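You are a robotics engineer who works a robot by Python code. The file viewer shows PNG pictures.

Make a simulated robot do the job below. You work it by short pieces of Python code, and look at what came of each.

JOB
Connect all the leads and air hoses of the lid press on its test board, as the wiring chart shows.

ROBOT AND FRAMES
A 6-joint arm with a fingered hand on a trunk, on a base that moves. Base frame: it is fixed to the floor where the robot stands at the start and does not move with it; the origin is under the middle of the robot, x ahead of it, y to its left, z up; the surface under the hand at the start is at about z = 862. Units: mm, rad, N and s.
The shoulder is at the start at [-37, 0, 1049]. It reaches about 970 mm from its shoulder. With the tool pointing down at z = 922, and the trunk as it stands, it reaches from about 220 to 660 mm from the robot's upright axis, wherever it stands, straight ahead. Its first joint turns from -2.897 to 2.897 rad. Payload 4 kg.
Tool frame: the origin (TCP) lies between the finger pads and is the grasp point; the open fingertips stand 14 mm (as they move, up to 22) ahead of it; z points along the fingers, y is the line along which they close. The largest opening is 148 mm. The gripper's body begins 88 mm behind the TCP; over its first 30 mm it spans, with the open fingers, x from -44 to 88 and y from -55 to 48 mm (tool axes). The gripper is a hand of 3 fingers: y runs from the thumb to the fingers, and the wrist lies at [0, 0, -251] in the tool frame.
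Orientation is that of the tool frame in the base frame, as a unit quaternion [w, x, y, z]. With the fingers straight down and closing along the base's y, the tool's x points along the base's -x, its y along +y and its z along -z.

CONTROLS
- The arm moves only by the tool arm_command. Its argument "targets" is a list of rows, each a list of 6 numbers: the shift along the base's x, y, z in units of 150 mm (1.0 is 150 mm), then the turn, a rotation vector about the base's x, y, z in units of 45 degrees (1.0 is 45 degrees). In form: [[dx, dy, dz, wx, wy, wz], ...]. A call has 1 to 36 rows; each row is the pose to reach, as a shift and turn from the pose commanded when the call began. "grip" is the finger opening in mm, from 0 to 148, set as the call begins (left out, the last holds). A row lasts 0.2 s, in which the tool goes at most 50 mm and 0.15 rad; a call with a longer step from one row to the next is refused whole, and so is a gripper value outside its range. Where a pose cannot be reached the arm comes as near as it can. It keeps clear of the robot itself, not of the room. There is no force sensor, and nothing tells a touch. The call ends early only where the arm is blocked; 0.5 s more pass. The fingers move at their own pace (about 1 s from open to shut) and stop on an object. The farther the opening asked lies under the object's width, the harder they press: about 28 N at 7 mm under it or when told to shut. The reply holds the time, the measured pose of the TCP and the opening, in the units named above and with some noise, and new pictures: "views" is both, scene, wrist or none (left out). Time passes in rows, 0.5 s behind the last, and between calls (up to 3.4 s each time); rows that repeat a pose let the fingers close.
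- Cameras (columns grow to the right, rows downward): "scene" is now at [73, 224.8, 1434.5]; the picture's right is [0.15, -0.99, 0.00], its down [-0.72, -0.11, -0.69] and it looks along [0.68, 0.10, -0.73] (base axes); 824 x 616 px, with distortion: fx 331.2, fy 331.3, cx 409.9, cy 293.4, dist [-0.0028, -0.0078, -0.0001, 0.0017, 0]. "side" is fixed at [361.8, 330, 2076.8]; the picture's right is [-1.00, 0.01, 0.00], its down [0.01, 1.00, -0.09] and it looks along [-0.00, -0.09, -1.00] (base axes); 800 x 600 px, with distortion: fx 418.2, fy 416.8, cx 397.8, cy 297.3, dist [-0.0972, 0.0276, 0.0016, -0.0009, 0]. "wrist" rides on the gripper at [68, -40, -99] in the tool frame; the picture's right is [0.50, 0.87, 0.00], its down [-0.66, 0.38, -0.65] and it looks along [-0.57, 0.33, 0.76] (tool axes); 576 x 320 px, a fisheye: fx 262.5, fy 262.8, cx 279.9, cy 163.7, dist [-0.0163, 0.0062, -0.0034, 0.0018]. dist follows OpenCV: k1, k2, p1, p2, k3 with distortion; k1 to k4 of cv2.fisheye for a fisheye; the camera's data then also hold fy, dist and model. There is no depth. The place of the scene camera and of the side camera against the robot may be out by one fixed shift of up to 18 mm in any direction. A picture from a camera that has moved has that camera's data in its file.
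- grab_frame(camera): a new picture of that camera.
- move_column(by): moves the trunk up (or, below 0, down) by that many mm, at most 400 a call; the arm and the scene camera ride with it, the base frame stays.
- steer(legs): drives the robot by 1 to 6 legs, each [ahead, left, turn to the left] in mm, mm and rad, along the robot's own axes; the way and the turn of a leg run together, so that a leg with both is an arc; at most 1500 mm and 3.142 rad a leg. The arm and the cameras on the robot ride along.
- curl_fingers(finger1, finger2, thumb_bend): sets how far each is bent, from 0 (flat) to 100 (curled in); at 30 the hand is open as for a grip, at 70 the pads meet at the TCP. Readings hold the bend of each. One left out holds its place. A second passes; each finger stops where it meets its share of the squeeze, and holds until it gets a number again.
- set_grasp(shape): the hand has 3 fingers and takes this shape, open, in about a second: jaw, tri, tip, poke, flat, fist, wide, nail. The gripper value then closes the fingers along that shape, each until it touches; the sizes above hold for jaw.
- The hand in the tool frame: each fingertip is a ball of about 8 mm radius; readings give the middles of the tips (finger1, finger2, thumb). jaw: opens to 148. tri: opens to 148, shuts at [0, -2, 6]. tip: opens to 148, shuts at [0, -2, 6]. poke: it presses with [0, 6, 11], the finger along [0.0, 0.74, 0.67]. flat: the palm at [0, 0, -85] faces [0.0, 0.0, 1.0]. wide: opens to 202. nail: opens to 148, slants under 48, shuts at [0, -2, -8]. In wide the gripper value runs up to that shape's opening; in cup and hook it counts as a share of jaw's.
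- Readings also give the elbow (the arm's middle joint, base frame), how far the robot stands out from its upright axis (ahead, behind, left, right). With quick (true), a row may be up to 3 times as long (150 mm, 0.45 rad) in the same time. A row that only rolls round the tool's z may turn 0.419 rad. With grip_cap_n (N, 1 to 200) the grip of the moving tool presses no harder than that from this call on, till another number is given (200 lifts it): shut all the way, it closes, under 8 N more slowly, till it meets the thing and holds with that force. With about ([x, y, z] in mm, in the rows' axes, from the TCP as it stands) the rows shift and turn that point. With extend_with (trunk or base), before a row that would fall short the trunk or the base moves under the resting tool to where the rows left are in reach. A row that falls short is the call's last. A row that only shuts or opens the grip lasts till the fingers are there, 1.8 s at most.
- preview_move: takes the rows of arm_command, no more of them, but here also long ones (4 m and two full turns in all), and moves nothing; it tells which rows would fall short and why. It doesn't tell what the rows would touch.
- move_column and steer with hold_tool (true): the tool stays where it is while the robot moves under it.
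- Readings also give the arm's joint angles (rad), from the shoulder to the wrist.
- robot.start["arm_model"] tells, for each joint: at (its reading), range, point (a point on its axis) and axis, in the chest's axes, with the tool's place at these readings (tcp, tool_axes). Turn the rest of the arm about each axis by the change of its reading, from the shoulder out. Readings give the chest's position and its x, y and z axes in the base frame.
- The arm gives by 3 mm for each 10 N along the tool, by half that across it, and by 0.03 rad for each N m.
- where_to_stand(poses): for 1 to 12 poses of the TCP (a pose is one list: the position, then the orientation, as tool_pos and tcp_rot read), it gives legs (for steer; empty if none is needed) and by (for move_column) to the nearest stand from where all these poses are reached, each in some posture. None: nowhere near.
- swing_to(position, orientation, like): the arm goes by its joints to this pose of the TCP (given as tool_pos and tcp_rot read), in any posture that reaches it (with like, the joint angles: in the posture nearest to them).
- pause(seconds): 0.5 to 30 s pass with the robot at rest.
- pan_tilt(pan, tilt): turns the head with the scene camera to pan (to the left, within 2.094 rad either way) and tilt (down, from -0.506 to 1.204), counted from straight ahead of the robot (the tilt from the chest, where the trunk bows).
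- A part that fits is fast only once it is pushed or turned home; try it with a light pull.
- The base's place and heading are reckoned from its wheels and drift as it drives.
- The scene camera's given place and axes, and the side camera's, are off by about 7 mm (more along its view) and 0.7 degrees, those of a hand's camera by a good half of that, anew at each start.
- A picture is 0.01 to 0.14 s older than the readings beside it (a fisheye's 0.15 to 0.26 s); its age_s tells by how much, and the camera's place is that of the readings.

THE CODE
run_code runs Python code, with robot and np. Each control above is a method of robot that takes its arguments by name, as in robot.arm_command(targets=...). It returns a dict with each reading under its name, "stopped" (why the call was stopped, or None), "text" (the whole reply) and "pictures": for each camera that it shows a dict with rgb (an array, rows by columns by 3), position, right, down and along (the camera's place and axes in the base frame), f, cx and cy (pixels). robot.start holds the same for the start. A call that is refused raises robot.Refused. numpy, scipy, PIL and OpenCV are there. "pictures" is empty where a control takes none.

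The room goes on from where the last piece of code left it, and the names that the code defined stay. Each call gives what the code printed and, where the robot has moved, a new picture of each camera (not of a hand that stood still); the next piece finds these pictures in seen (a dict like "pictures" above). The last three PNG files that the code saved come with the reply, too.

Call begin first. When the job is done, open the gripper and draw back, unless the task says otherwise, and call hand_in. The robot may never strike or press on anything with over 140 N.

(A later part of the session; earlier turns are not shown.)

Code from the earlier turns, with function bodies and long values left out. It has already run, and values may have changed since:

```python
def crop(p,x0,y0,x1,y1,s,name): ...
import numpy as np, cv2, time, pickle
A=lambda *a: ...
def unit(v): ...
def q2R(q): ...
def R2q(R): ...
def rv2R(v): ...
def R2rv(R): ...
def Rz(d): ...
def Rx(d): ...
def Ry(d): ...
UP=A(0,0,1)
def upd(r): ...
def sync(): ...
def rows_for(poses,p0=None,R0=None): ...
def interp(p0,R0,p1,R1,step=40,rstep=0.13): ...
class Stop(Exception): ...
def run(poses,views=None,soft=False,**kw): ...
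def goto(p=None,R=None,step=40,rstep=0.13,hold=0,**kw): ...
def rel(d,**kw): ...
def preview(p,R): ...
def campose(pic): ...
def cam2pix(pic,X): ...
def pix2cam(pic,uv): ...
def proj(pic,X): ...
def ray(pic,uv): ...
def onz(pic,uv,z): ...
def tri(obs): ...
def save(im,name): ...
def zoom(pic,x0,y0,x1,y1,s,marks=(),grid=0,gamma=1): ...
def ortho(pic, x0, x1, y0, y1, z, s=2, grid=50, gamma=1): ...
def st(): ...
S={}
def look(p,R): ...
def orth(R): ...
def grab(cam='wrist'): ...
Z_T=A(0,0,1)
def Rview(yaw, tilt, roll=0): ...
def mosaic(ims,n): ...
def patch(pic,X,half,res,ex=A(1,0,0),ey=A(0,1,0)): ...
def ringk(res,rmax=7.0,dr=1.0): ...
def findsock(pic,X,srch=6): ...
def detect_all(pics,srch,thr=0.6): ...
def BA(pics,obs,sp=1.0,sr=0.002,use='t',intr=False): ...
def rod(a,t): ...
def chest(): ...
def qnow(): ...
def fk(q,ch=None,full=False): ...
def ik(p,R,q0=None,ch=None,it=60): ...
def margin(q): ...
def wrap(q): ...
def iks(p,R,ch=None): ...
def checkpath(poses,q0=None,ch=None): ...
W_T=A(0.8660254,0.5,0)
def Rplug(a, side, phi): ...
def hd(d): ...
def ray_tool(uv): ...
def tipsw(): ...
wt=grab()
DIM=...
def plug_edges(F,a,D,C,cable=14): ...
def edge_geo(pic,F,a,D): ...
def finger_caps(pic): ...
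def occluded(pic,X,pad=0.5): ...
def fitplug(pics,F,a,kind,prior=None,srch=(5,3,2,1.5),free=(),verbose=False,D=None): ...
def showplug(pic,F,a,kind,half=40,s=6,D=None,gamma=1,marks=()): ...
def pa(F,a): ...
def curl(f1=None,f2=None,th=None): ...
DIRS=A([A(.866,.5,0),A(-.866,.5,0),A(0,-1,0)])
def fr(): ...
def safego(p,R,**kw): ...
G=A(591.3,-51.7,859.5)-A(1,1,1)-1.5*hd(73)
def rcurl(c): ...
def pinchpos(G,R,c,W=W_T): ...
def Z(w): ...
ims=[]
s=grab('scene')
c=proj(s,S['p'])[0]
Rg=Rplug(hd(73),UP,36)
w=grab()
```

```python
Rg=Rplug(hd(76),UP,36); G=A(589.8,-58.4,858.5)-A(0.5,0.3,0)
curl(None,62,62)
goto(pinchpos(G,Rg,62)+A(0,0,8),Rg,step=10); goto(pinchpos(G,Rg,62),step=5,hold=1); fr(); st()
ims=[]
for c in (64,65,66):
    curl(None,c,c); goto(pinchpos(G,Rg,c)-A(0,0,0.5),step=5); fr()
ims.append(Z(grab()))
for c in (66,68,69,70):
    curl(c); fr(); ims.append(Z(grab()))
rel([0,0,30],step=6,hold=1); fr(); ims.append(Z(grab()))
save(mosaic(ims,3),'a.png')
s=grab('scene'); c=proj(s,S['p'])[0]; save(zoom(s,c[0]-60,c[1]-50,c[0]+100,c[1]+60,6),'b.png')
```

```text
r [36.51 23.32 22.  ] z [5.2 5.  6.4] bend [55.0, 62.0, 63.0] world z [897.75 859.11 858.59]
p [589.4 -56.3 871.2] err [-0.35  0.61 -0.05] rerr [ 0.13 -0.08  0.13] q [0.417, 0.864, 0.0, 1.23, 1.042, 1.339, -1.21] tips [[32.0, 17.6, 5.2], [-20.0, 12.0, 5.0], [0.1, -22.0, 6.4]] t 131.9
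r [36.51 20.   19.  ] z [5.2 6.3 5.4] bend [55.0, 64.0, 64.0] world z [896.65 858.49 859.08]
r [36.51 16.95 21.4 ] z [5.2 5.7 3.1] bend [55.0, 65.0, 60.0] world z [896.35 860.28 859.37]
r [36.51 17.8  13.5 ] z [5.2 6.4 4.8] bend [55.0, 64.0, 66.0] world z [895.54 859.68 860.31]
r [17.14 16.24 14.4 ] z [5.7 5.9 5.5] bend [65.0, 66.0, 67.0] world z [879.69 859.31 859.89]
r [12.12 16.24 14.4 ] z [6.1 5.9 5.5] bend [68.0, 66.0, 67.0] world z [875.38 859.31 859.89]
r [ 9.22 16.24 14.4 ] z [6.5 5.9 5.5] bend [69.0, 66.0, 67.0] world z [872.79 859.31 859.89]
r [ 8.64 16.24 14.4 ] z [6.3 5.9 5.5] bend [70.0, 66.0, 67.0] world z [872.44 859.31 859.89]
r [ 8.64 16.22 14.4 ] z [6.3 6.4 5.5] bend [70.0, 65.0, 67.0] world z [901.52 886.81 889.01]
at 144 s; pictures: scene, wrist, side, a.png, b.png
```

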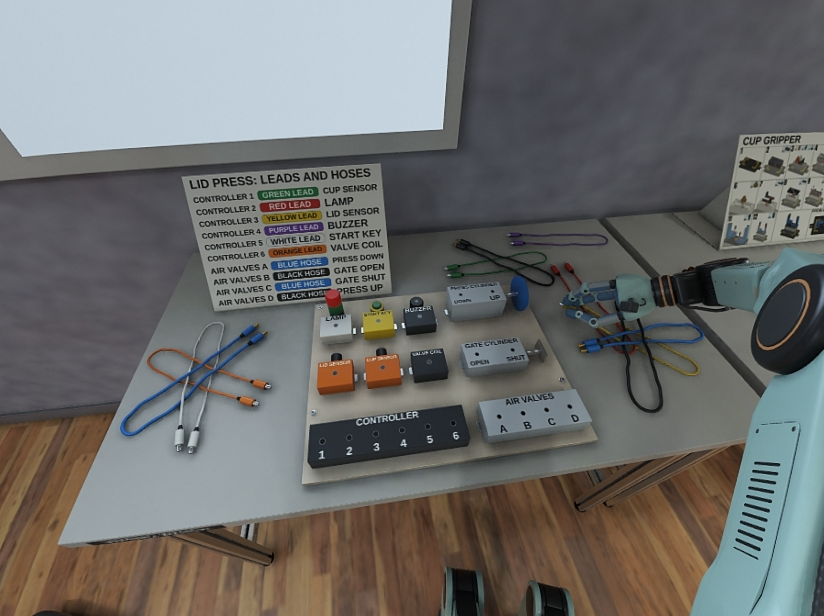

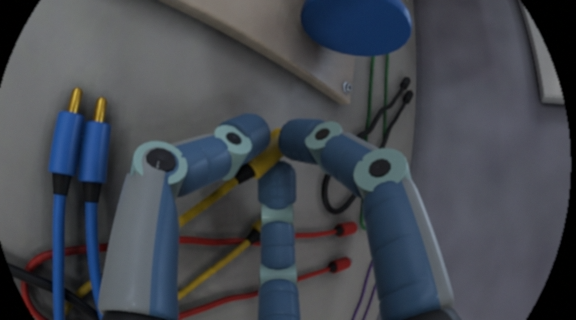

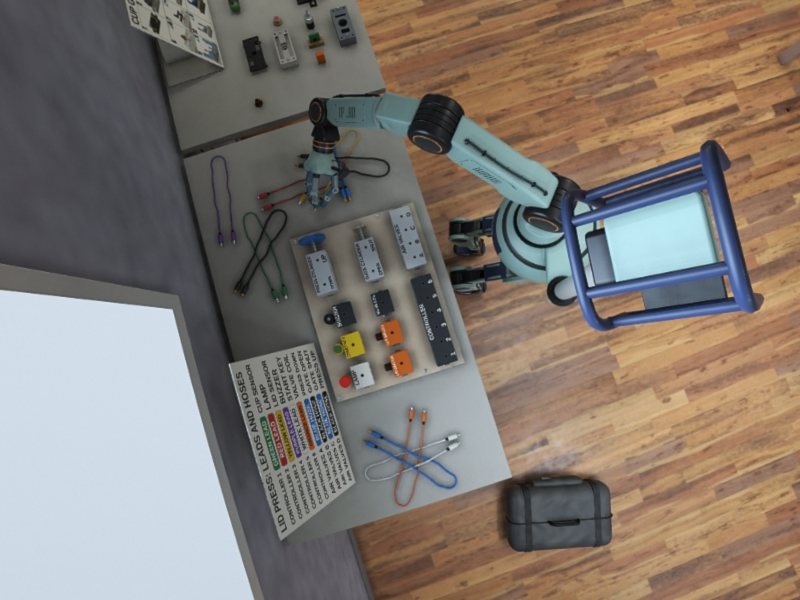

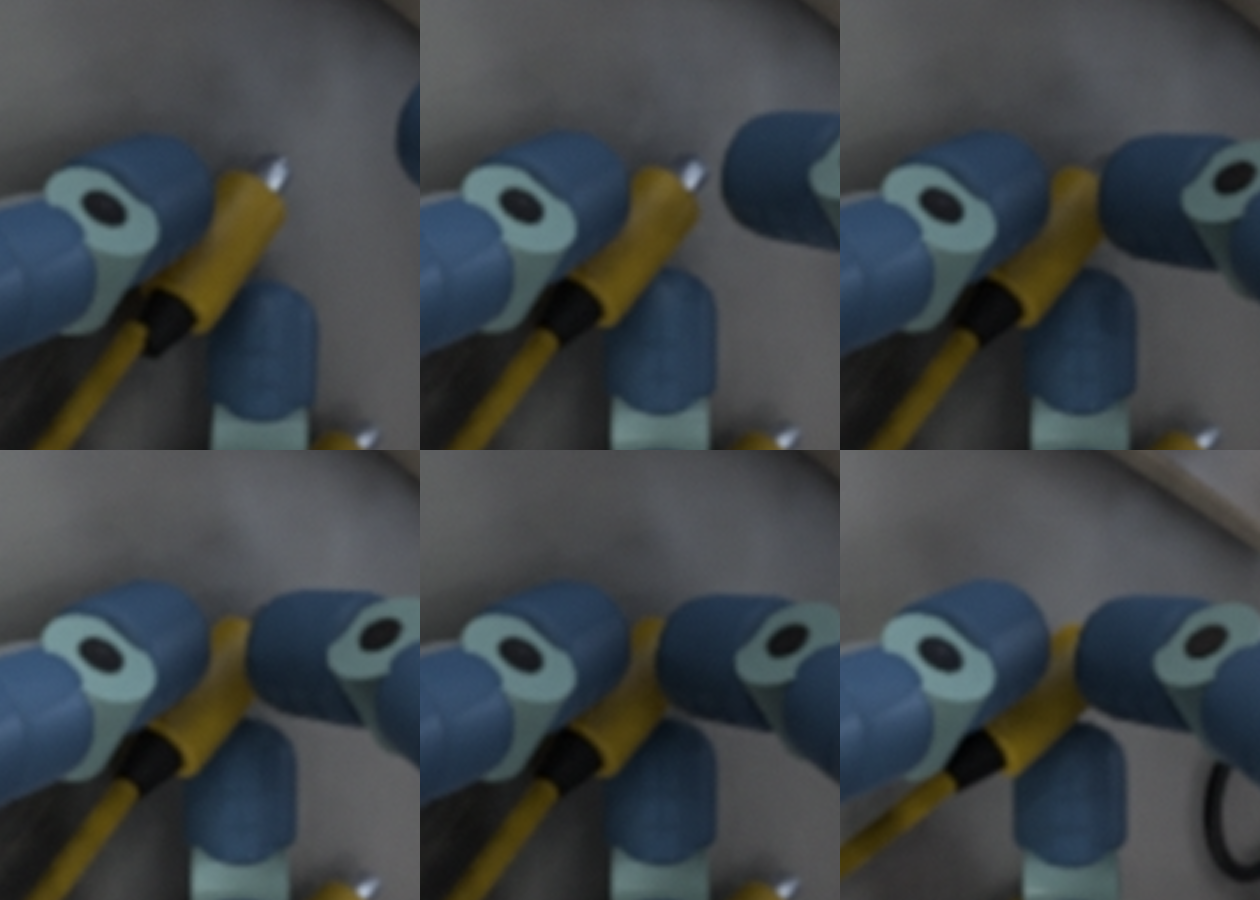

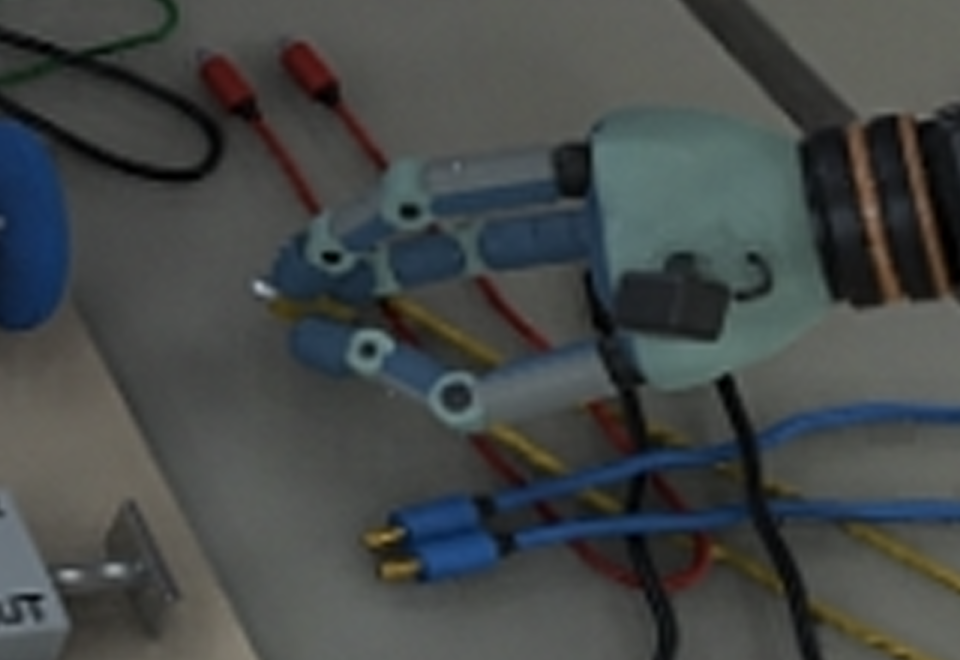

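```python
w=grab()
def circ(pic,X,r,n=24):
    C,_=campose(pic); d=unit(X-C); e1=unit(np.cross(d,[.1,.2,.9])); e2=np.cross(d,e1)
    return proj(pic,[X+r*(np.cos(t)*e1+np.sin(t)*e2) for t in np.linspace(0,2*np.pi,n,endpoint=False)])
T=tipsw(); mk=np.vstack([circ(w,t,8,12) for t in T]+[proj(w,T)])
im1=zoom(w,210,90,340,210,6,marks=mk,grid=10)
mk=np.vstack([circ(wt,t,8,12) for t in wt['tp']+A(wt['tips'])@wt['tR'].T])
im2=zoom(wt,210,90,340,210,6,marks=mk,grid=10)
save(np.hstack([im1,im2]),'a.png'); print(wt['tips'],w['tips'])
```

```text
[[15.7, 9.1, 4.4], [-16.0, 8.5, 6.6], [-0.1, -18.0, 6.0]] [[7.5, 4.3, 6.3], [-14.8, 6.8, 6.4], [-0.2, -14.4, 5.5]]
at 146 s; pictures: a.png
```

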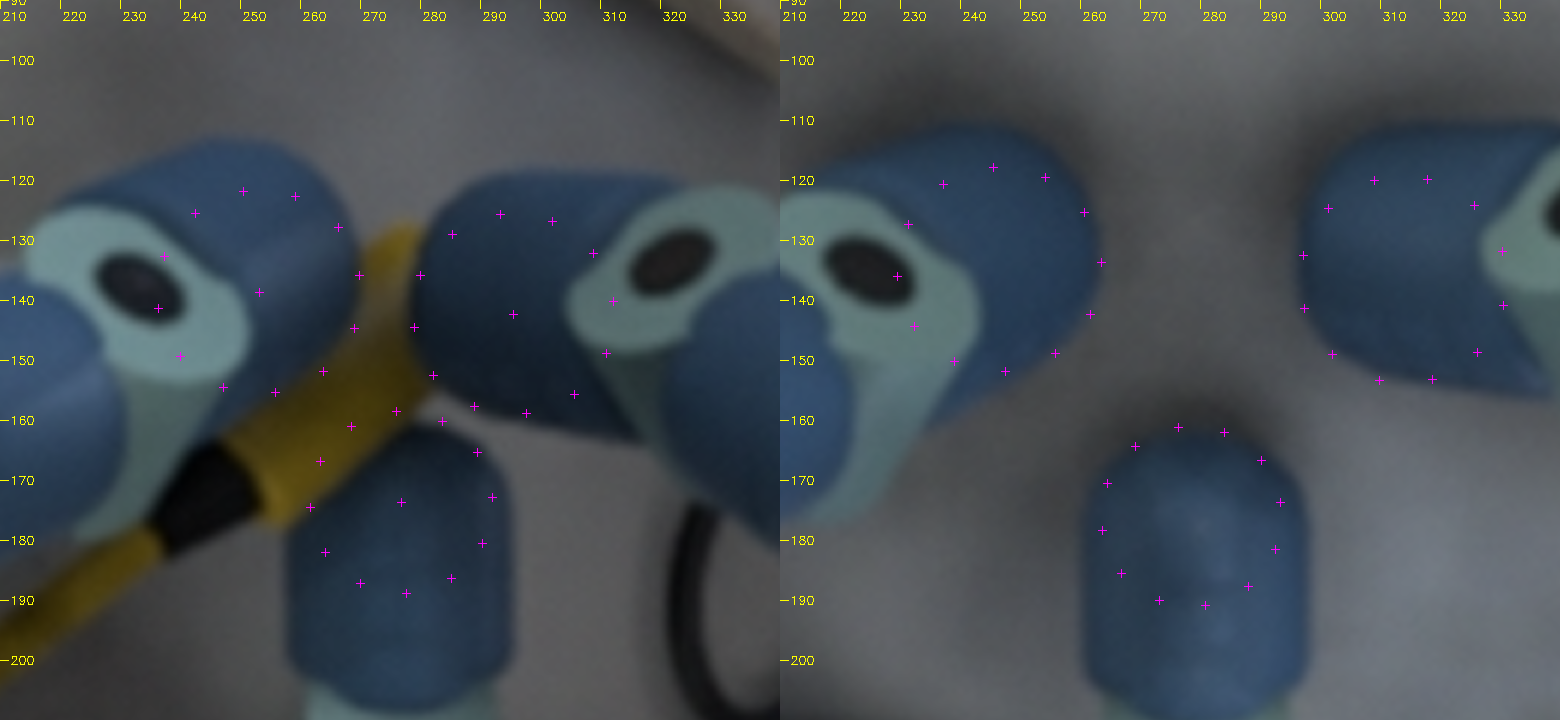

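```python
rel([0,0,-12],step=6,hold=1)
ims=[Z(grab())]
for c in (71,72,73,74,75):
    curl(c); fr(); ims.append(Z(grab()))
save(mosaic(ims,3),'a.png')
s=grab('scene'); c=proj(s,S['p'])[0]; save(zoom(s,c[0]-60,c[1]-50,c[0]+100,c[1]+60,6),'b.png')
```

```text
r [ 6.52 16.22 14.4 ] z [4.9 6.4 5.5] bend [71.0, 65.0, 67.0] world z [890.12 876.31 878.51]
r [ 3.42 16.22 14.4 ] z [1.8 6.4 5.5] bend [73.0, 65.0, 67.0] world z [889.42 876.31 878.51]
r [ 2.98 16.22 14.4 ] z [2.9 6.4 5.5] bend [73.0, 65.0, 67.0] world z [888.42 876.31 878.51]
r [ 1.28 16.22 14.4 ] z [0.1 6.4 5.5] bend [74.0, 65.0, 67.0] world z [888.68 876.31 878.51]
r [-2.41 13.59 14.4 ] z [-1.7  4.6  5.5] bend [76.0, 67.0, 67.0] world z [886.85 876.6  878.61]
at 152 s; pictures: scene, wrist, side, a.png, b.png
```

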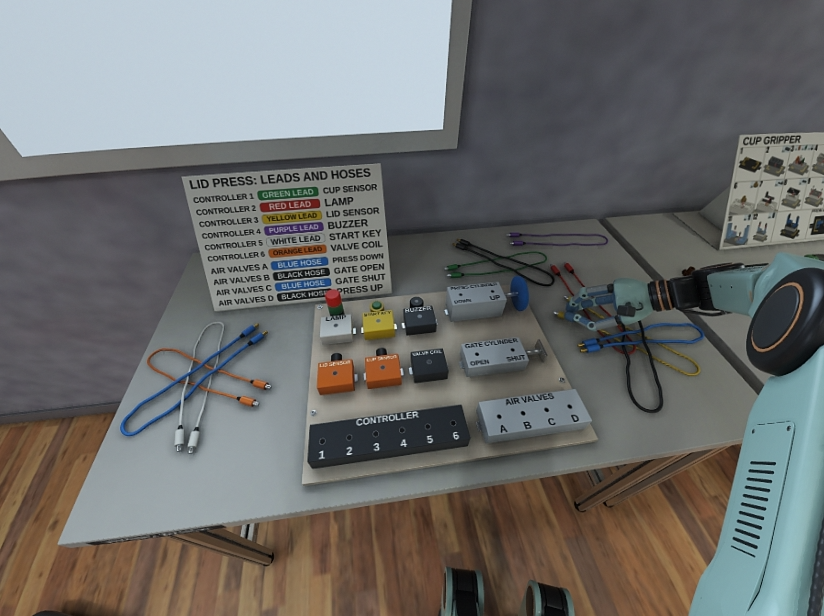

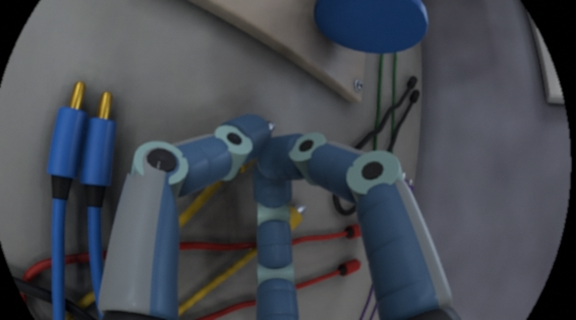

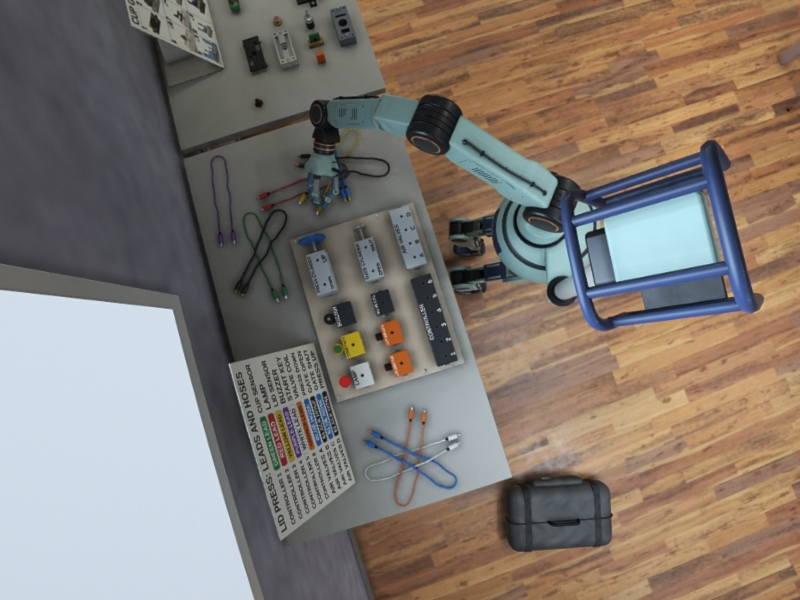

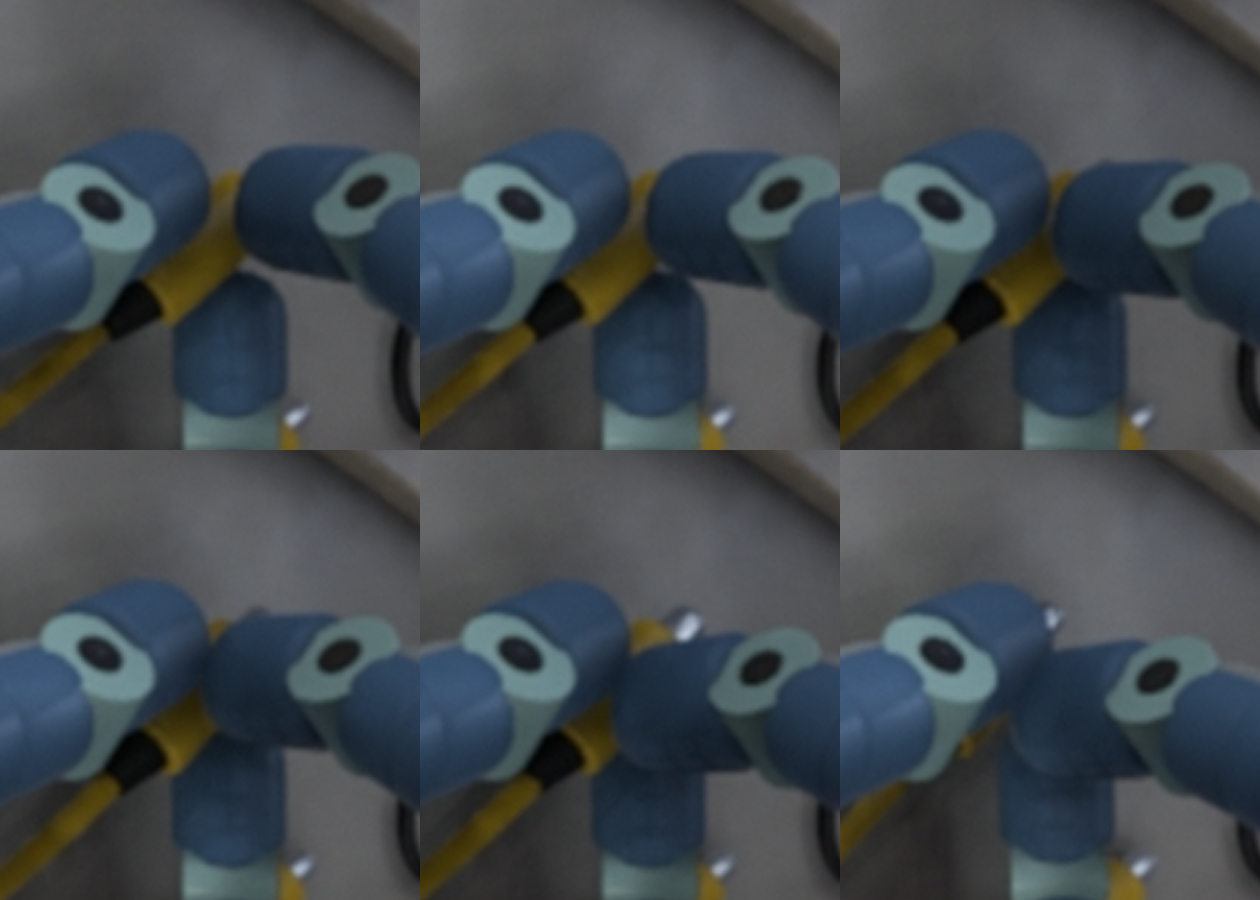

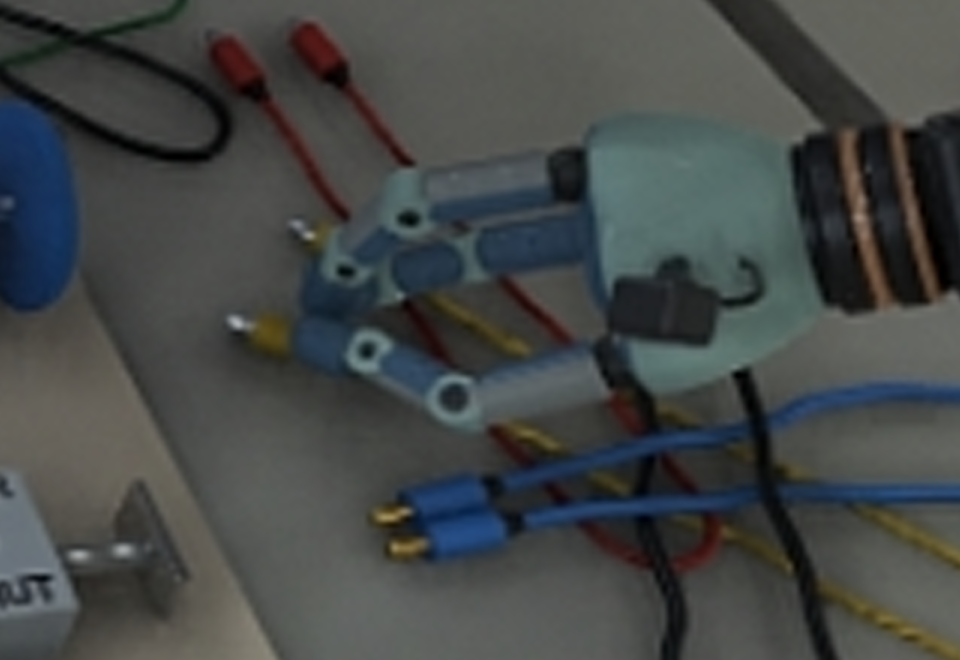

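```python
lib4=r'''
def trim(n=6):
    # re-estimate the commanded pose from a few small free moves
    E=[];ER=[]; p0=S['cp'].copy()
    for i in range(n):
        goto(p0+A(0,0,3 if i%2==0 else 0),hold=1); E.append(S['p']-S['cp']); ER.append(R2rv(S['R']@S['cR'].T))
    e=A(E).mean(0); er=A(ER).mean(0); S['cp']=S['cp']+e; S['cR']=rv2R(er)@S['cR']; print('trim',e,np.degrees(er),'sd',A(E).std(0))
def survey_pose(X,yaw,tilt=15,dist=210):
    R=Rview(yaw,tilt); Rc,tc=S['HE']; C=A(X)-dist*(R@Rc@unit([0,-0.12,1])); return C-R@tc,R
def via(p,R,zsafe=1000,**kw):
    p=A(p); c=S['cp']
    if c[2]<zsafe-1: goto([c[0],c[1],zsafe])
    safego([p[0],p[1],max(zsafe,p[2])],R)
    return safego(p,R,**kw)
'''
open('lib4.py','w').write(lib4); exec(lib4)
curl(50,55,55); rel([0,0,80]); 
p,R=survey_pose([610,-190,858],20,15,220); print(p)
curl(30,30,30)
via(p,R,zsafe=980,hold=2); trim()
w=grab(); save(ortho(w,480,700,-320,-40,859,5,20,gamma=0.8),'a.png')
```

```text
[ 590.82 -197.18  954.14]
path not ok False -9 9 [ 0.37  1.05  0.3   0.47  1.94 -1.14]
Traceback (most recent call last):
  File "code25", line 21, in <module>
    via(p,R,zsafe=980,hold=2); trim()
    ~~~^^^^^^^^^^^^^^^^^^^^^^
  File "code16", line 11, in safego
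    if not ok or m<0.03 or dq>0.5: print('path not ok',ok,m,dq,qs[-1]); raise Stop()
                                                                        ^^^^^^^^^^^^
Stop
at 156 s; pictures: scene, wrist, side
```

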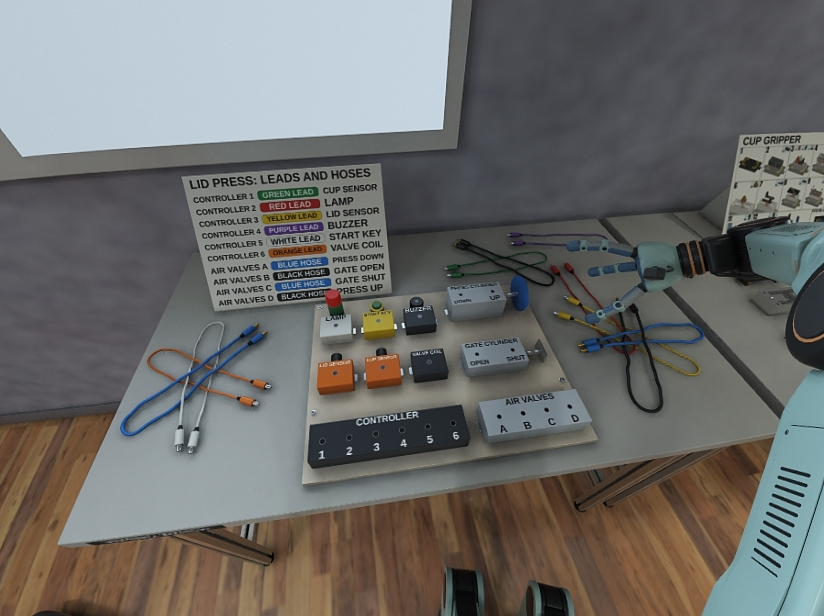

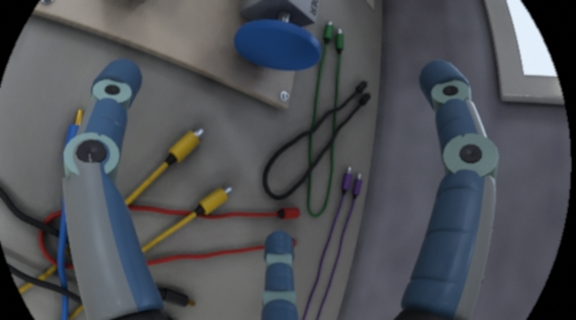

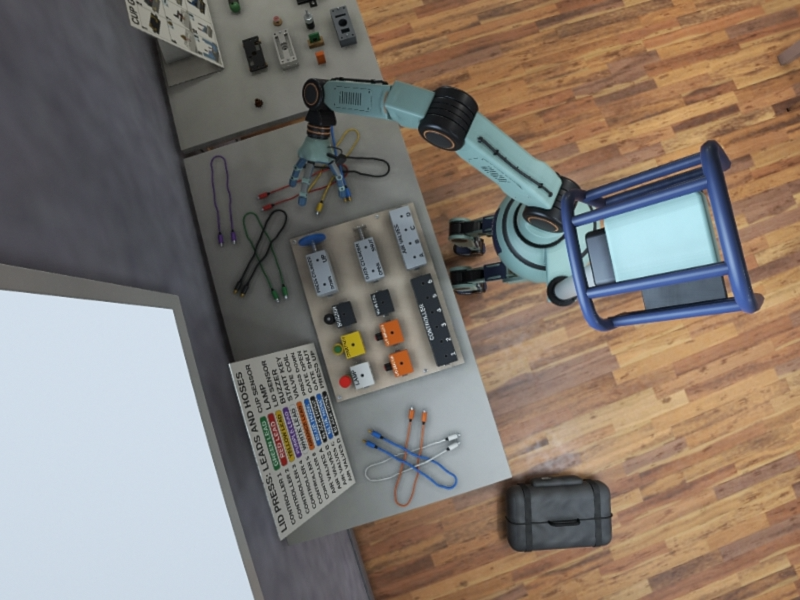

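```python
p,R=survey_pose([610,-190,858],0,3,220); print(p)
via(p,R,zsafe=970,hold=2); trim()
w=grab(); save(ortho(w,480,700,-320,-40,859,5,20,gamma=0.8),'a.png')
upd(robot.set_grasp(shape='poke')); print(S['r']['fingertips'])
```

```text
[ 569.98 -190.19  947.78]
trim [0.96 0.95 1.87] [ 0.12 -0.05 -0.02] sd [0.37 0.58 0.63]
[[14.6, 8.8, -30.6], [-15.5, 9.2, -30.4], [-0.3, 5.5, 3.6]]
at 164 s; pictures: scene, wrist, side, a.png
```

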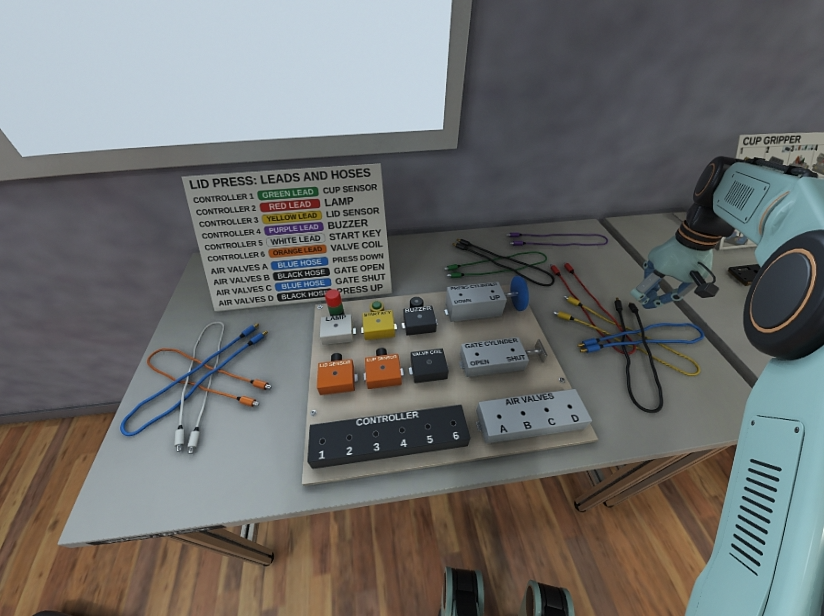

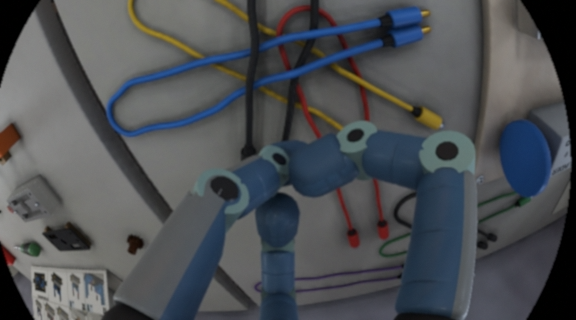

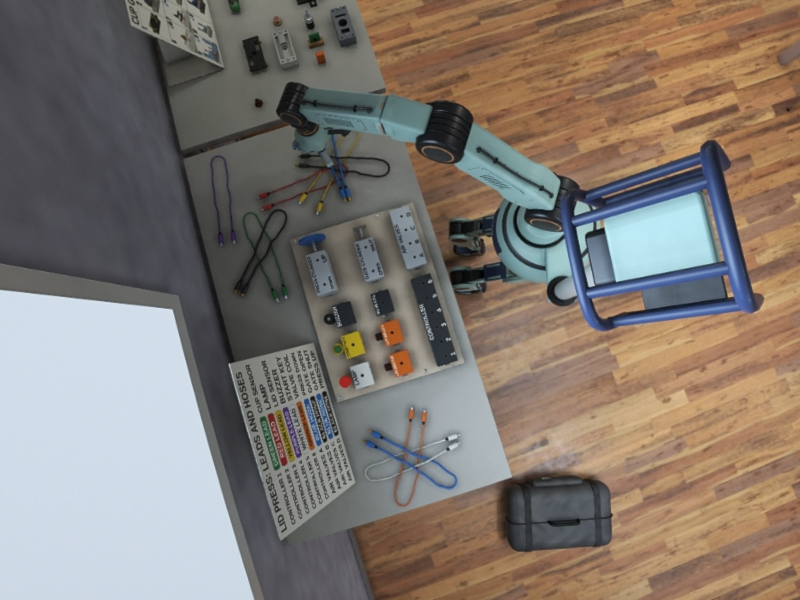

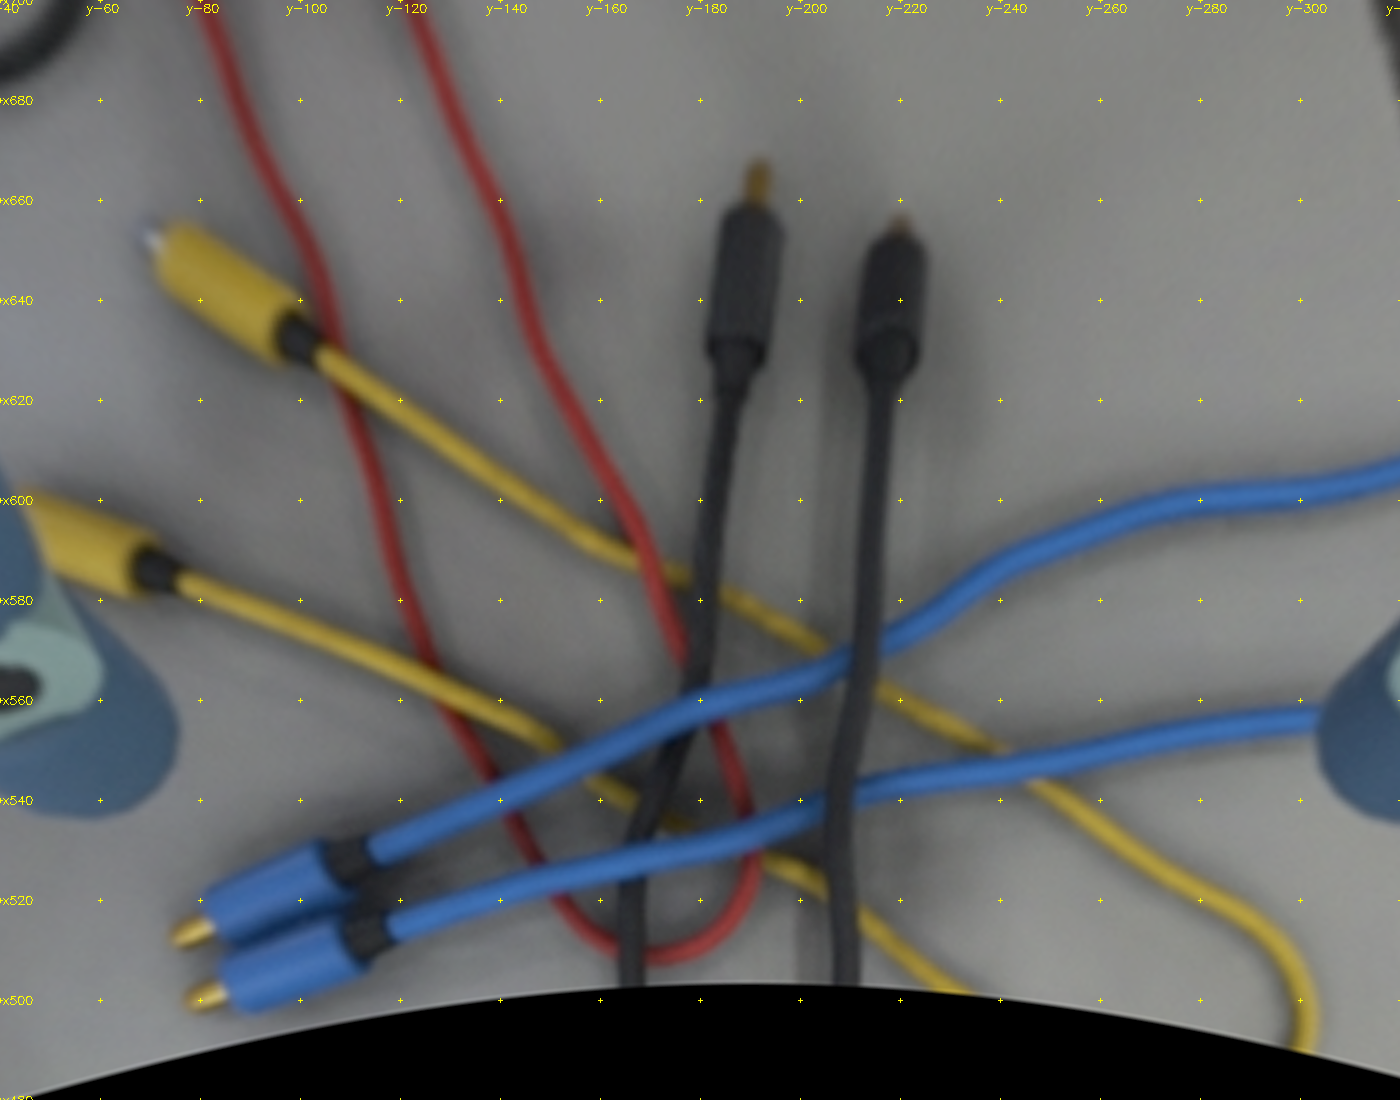

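```python
POKE=A(0,5.5,3.6)
def Rpoke(head,tilt=0):
    # tool y along heading; tilt>0 leans the fingers toward the heading
    z=-UP*np.cos(np.radians(tilt))+hd(head)*np.sin(np.radians(tilt)); y=hd(head)*np.cos(np.radians(tilt))+UP*np.sin(np.radians(tilt))
    return np.array([np.cross(y,z),y,z]).T
def nudge(pts,R,z=861.5,zs=925,step=8):
    pts=[A(p[0],p[1],z)-R@POKE for p in pts]
    safego(pts[0]+A(0,0,zs-z),R); goto(pts[0]+A(0,0,18)); goto(pts[0],step=5); print('down err',S['p']-S['cp'])
    ps=[]; p0=pts[0]
    for p in pts[1:]: ps+=interp(p0,R,p,R,step); p0=p
    run(ps); print('end err',S['p']-S['cp']); rel([0,0,zs-z],step=20)
wk=w
R=Rpoke(-5,18); print(iks(A(640,-200,870),R))
nudge([(641,-203),(643,-175)],R)
upd(robot.set_grasp(shape='jaw'))
p,R=survey_pose([630,-200,858],0,3,200); safego(p,R,hold=2)
w=grab(); save(ortho(w,560,700,-280,-120,860,6,10,gamma=0.8),'a.png')
```

```text
[array([ 0.32,  0.72,  1.21,  0.19,  0.74, -0.34]), array([ 0.32,  0.72,  1.21, -2.96, -0.74,  2.8 ])]
down err [-0.78  0.15 -0.02]
end err [-1.58  0.65 -0.02]
at 174 s; pictures: scene, wrist, side, a.png
```

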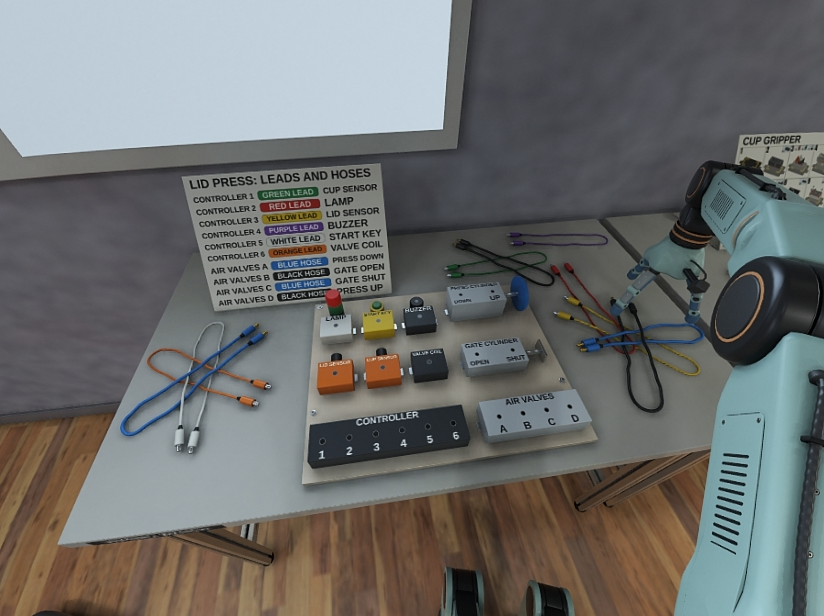

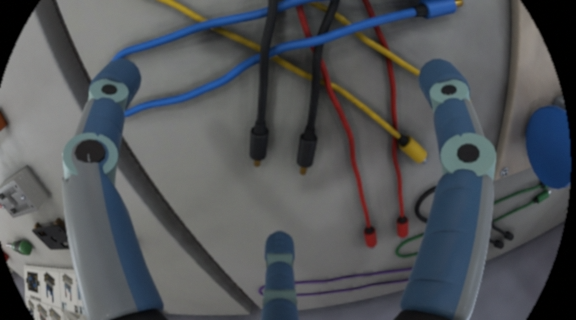

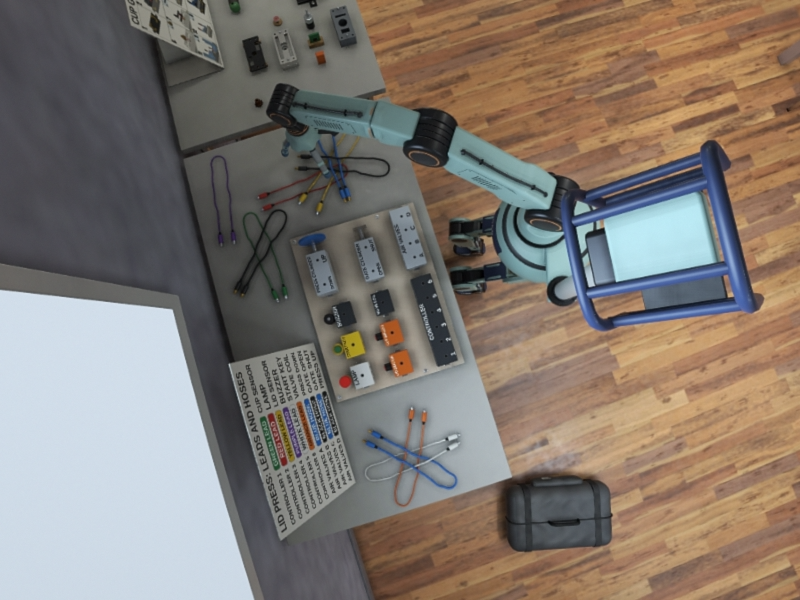

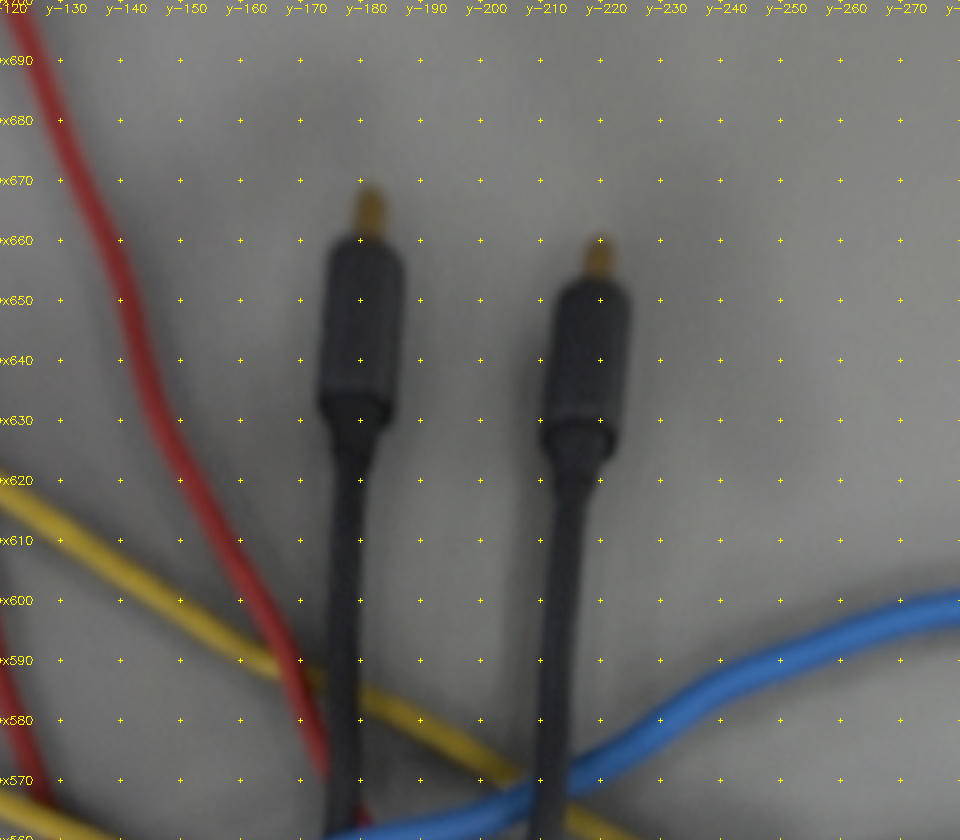

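```python
lib5=r'''
WV={'f1':A(0.8660254,0.5,0),'th':A(0,-1,0)}
def Rplug(a,side,phi,var='f1'):
    Wt=WV[var]; Pt=np.cross(Wt,Z_T)
    a=unit(a); side=unit(side-a*(a@side)); f=np.radians(phi)
    z=np.cos(f)*a-np.sin(f)*side; w=np.sin(f)*a+np.cos(f)*side
    return np.array([w,np.cross(w,z),z]).T@np.array([Wt,Pt,Z_T])
def rcurl(c): return 8+(70-c)*1.85
def pinchpos(G,R,c,var='f1'): return G-R@(-rcurl(c)/2*WV[var]+6*Z_T)
def lowest(p,R,tips=None):
    T=A(S['r']['fingertips']) if tips is None else tips
    pts=[(t,10) for t in T]+[(A(72,-42,-100),25),(A(0,0,-105),48),(A(0,0,-251),60),(A(0,0,-180),50)]+[(d*48-40*Z_T,11) for d in DIRS]
    return min((p+R@t)[2]-r for t,r in pts)
def jpath(q0,q1,ch=None):
    n=max(2,int(np.ceil(np.abs(q1-q0).max()/0.2)))
    while True:
        ps=[fk(q0+(q1-q0)*i/n,ch) for i in range(n+1)]
        if all(np.linalg.norm(a[0]-b[0])<42 and np.linalg.norm(R2rv(a[1]@b[1].T))<0.13 for a,b in zip(ps,ps[1:])): return ps[1:]
        n=int(n*1.25)+1
def bestq(p,R,q0=None,flip=None):
    q0=qnow() if q0 is None else q0
    c=[q for q in iks(A(p),R) if margin(q)>0.04]
    if not c: print('no ik',iks(A(p),R)); raise Stop()
    return min(c,key=lambda q:np.abs(q-q0).sum()+2*max(0,abs(q[3])-1.8)) if flip is None else c[flip]
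def jgo(p,R,zmin=930,q=None,**kw):
    q0,_=ik(S['cp'],S['cR']); q1=bestq(p,R,q0) if q is None else q
    ps=jpath(q0,q1); n=len(ps)
    # keep the tool point on the straight line, the wrist joints on their own line
    p0=S['cp'].copy(); out=[]
    for i,(pp,RR) in enumerate(ps):
        t=(i+1)/n; dz=max(0,(p0[2]+(p[2]-p0[2])*t)-pp[2]); out.append((pp+A(0,0,dz),RR))
    out[-1]=(A(p),R)
    full=[]; a=(S['cp'],S['cR'])
    for b in out: full+=interp(*a,*b,45,0.14); a=b
    lo=min(lowest(*x) for x in full)
    if lo<min(zmin,lowest(S['cp'],S['cR'])-3,lowest(A(p),R)-3): print('too low',lo); raise Stop()
    r=run(full,**kw); 
    if np.abs(qnow()-q1).max()>0.3: print('other posture',qnow(),q1)
    return r
'''
open('lib5.py','w').write(lib5); exec(lib5)
wk2=w
Rg=Rplug(hd(-5),UP,38); G=A(633,-217,862)
print(iks(pinchpos(G,Rg,55),Rg))
curl(50,55,55)
rel([-20,0,60])
jgo(pinchpos(G,Rg,55)+A(0,0,110),Rg); st()
safego(pinchpos(G,Rg,55)+A(0,0,35),Rg,hold=2); st()
w=grab()
F,a,D=fitplug([wk,wk2,w],A(649,-219,860),unit([1,-0.08,-0.2]),'hose',verbose=True,free=('rb','lb','lp')); print(pa(F,a))
save(np.hstack([showplug(x,F,a,'hose',D=D,gamma=0.7) for x in (wk,wk2,w)]),'a.png')
```

```text
[array([ 0.4 ,  0.6 ,  1.74, -0.84, -0.39,  1.71]), array([ 0.4 ,  0.6 ,  1.74,  2.31,  0.39, -1.43])]
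p [ 637.5 -218.4  988.5] err [-1.75 -0.85 -1.28] rerr [-0.    0.17  0.16] q [0.419, 0.405, 0.0, 1.723, 1.714, 0.307, -0.822] tips [[39.6, 23.4, 5.9], [-31.0, 19.0, 6.6], [0.1, -36.3, 5.7]] t 180.8
p [ 637.3 -218.4  913.2] err [-1.95 -0.85 -1.58] rerr [-0.07  0.14  0.28] q [0.41, 0.531, 0.0, 1.756, 2.162, 0.36, -1.292] tips [[39.6, 23.4, 5.9], [-31.0, 19.0, 6.6], [0.1, -36.3, 5.7]] t 181.9
cost 23.8 n 126 {'rb': np.float64(6.96), 'lb': np.float64(25.71), 'lp': np.float64(5.21)}
F [ 654.41 -219.92  850.96] heading -6.7 pitch -11.2
at 182 s; pictures: scene, wrist, side, a.png
```

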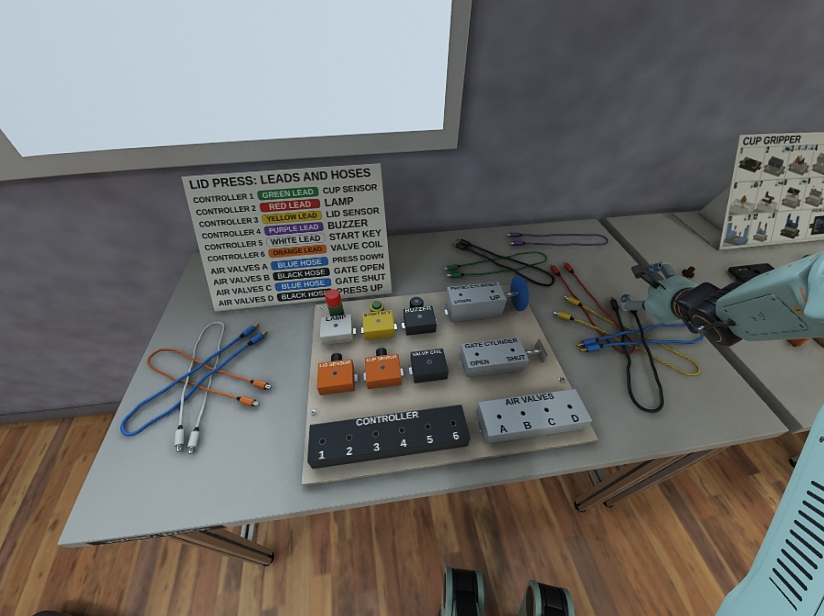

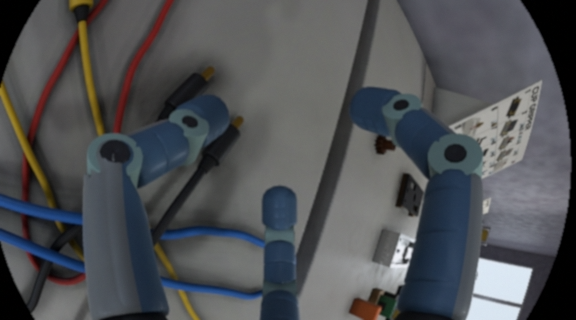

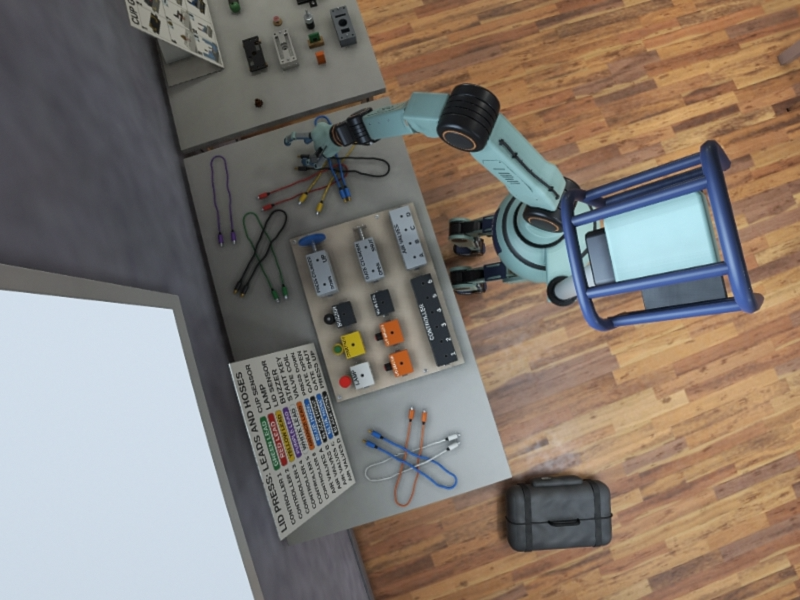

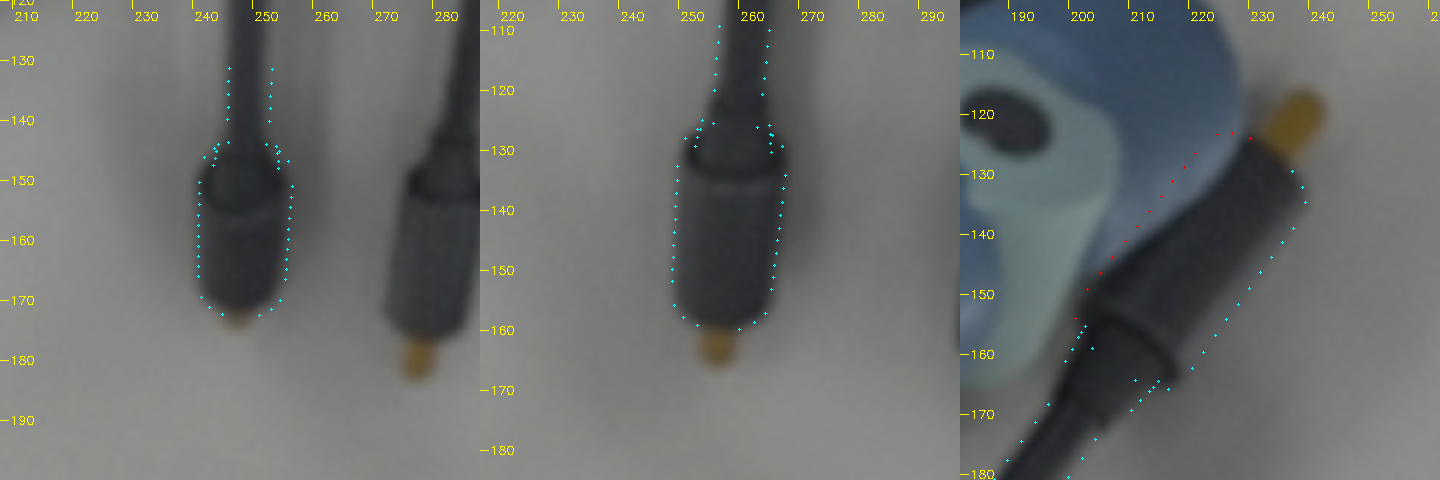

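```python
T1,e1=tri([(wk2,(256.7,163.5)),(w,(239.3,118.8))]); B1,e2=tri([(wk2,(258.6,130.0)),(w,(209.5,161))]); print(T1,e1,B1,e2,np.linalg.norm(T1-B1))
DIM['hose'].update(rb=6.5,lb=25,lp=12.5); DIM['lead'].update(rb=7,lb=26,lp=12)
a=unit(T1-B1); F,a,D=fitplug([wk2,w],B1+25*a,a,'hose',verbose=True,srch=(2,1.5,1.5)); print(pa(F,a))
save(np.hstack([showplug(x,F,a,'hose',D=D,gamma=0.7) for x in (wk2,w)]),'a.png')
```

```text
[ 666.74 -221.05  848.13] [0.02 0.02] [ 627.51 -217.15  857.27] [0.03 0.03] 40.467092842556525
cost 26.0 n 92 {}
F [ 653.7  -219.39  853.3 ] heading -5.9 pitch -6.5
at 182 s; pictures: a.png
```

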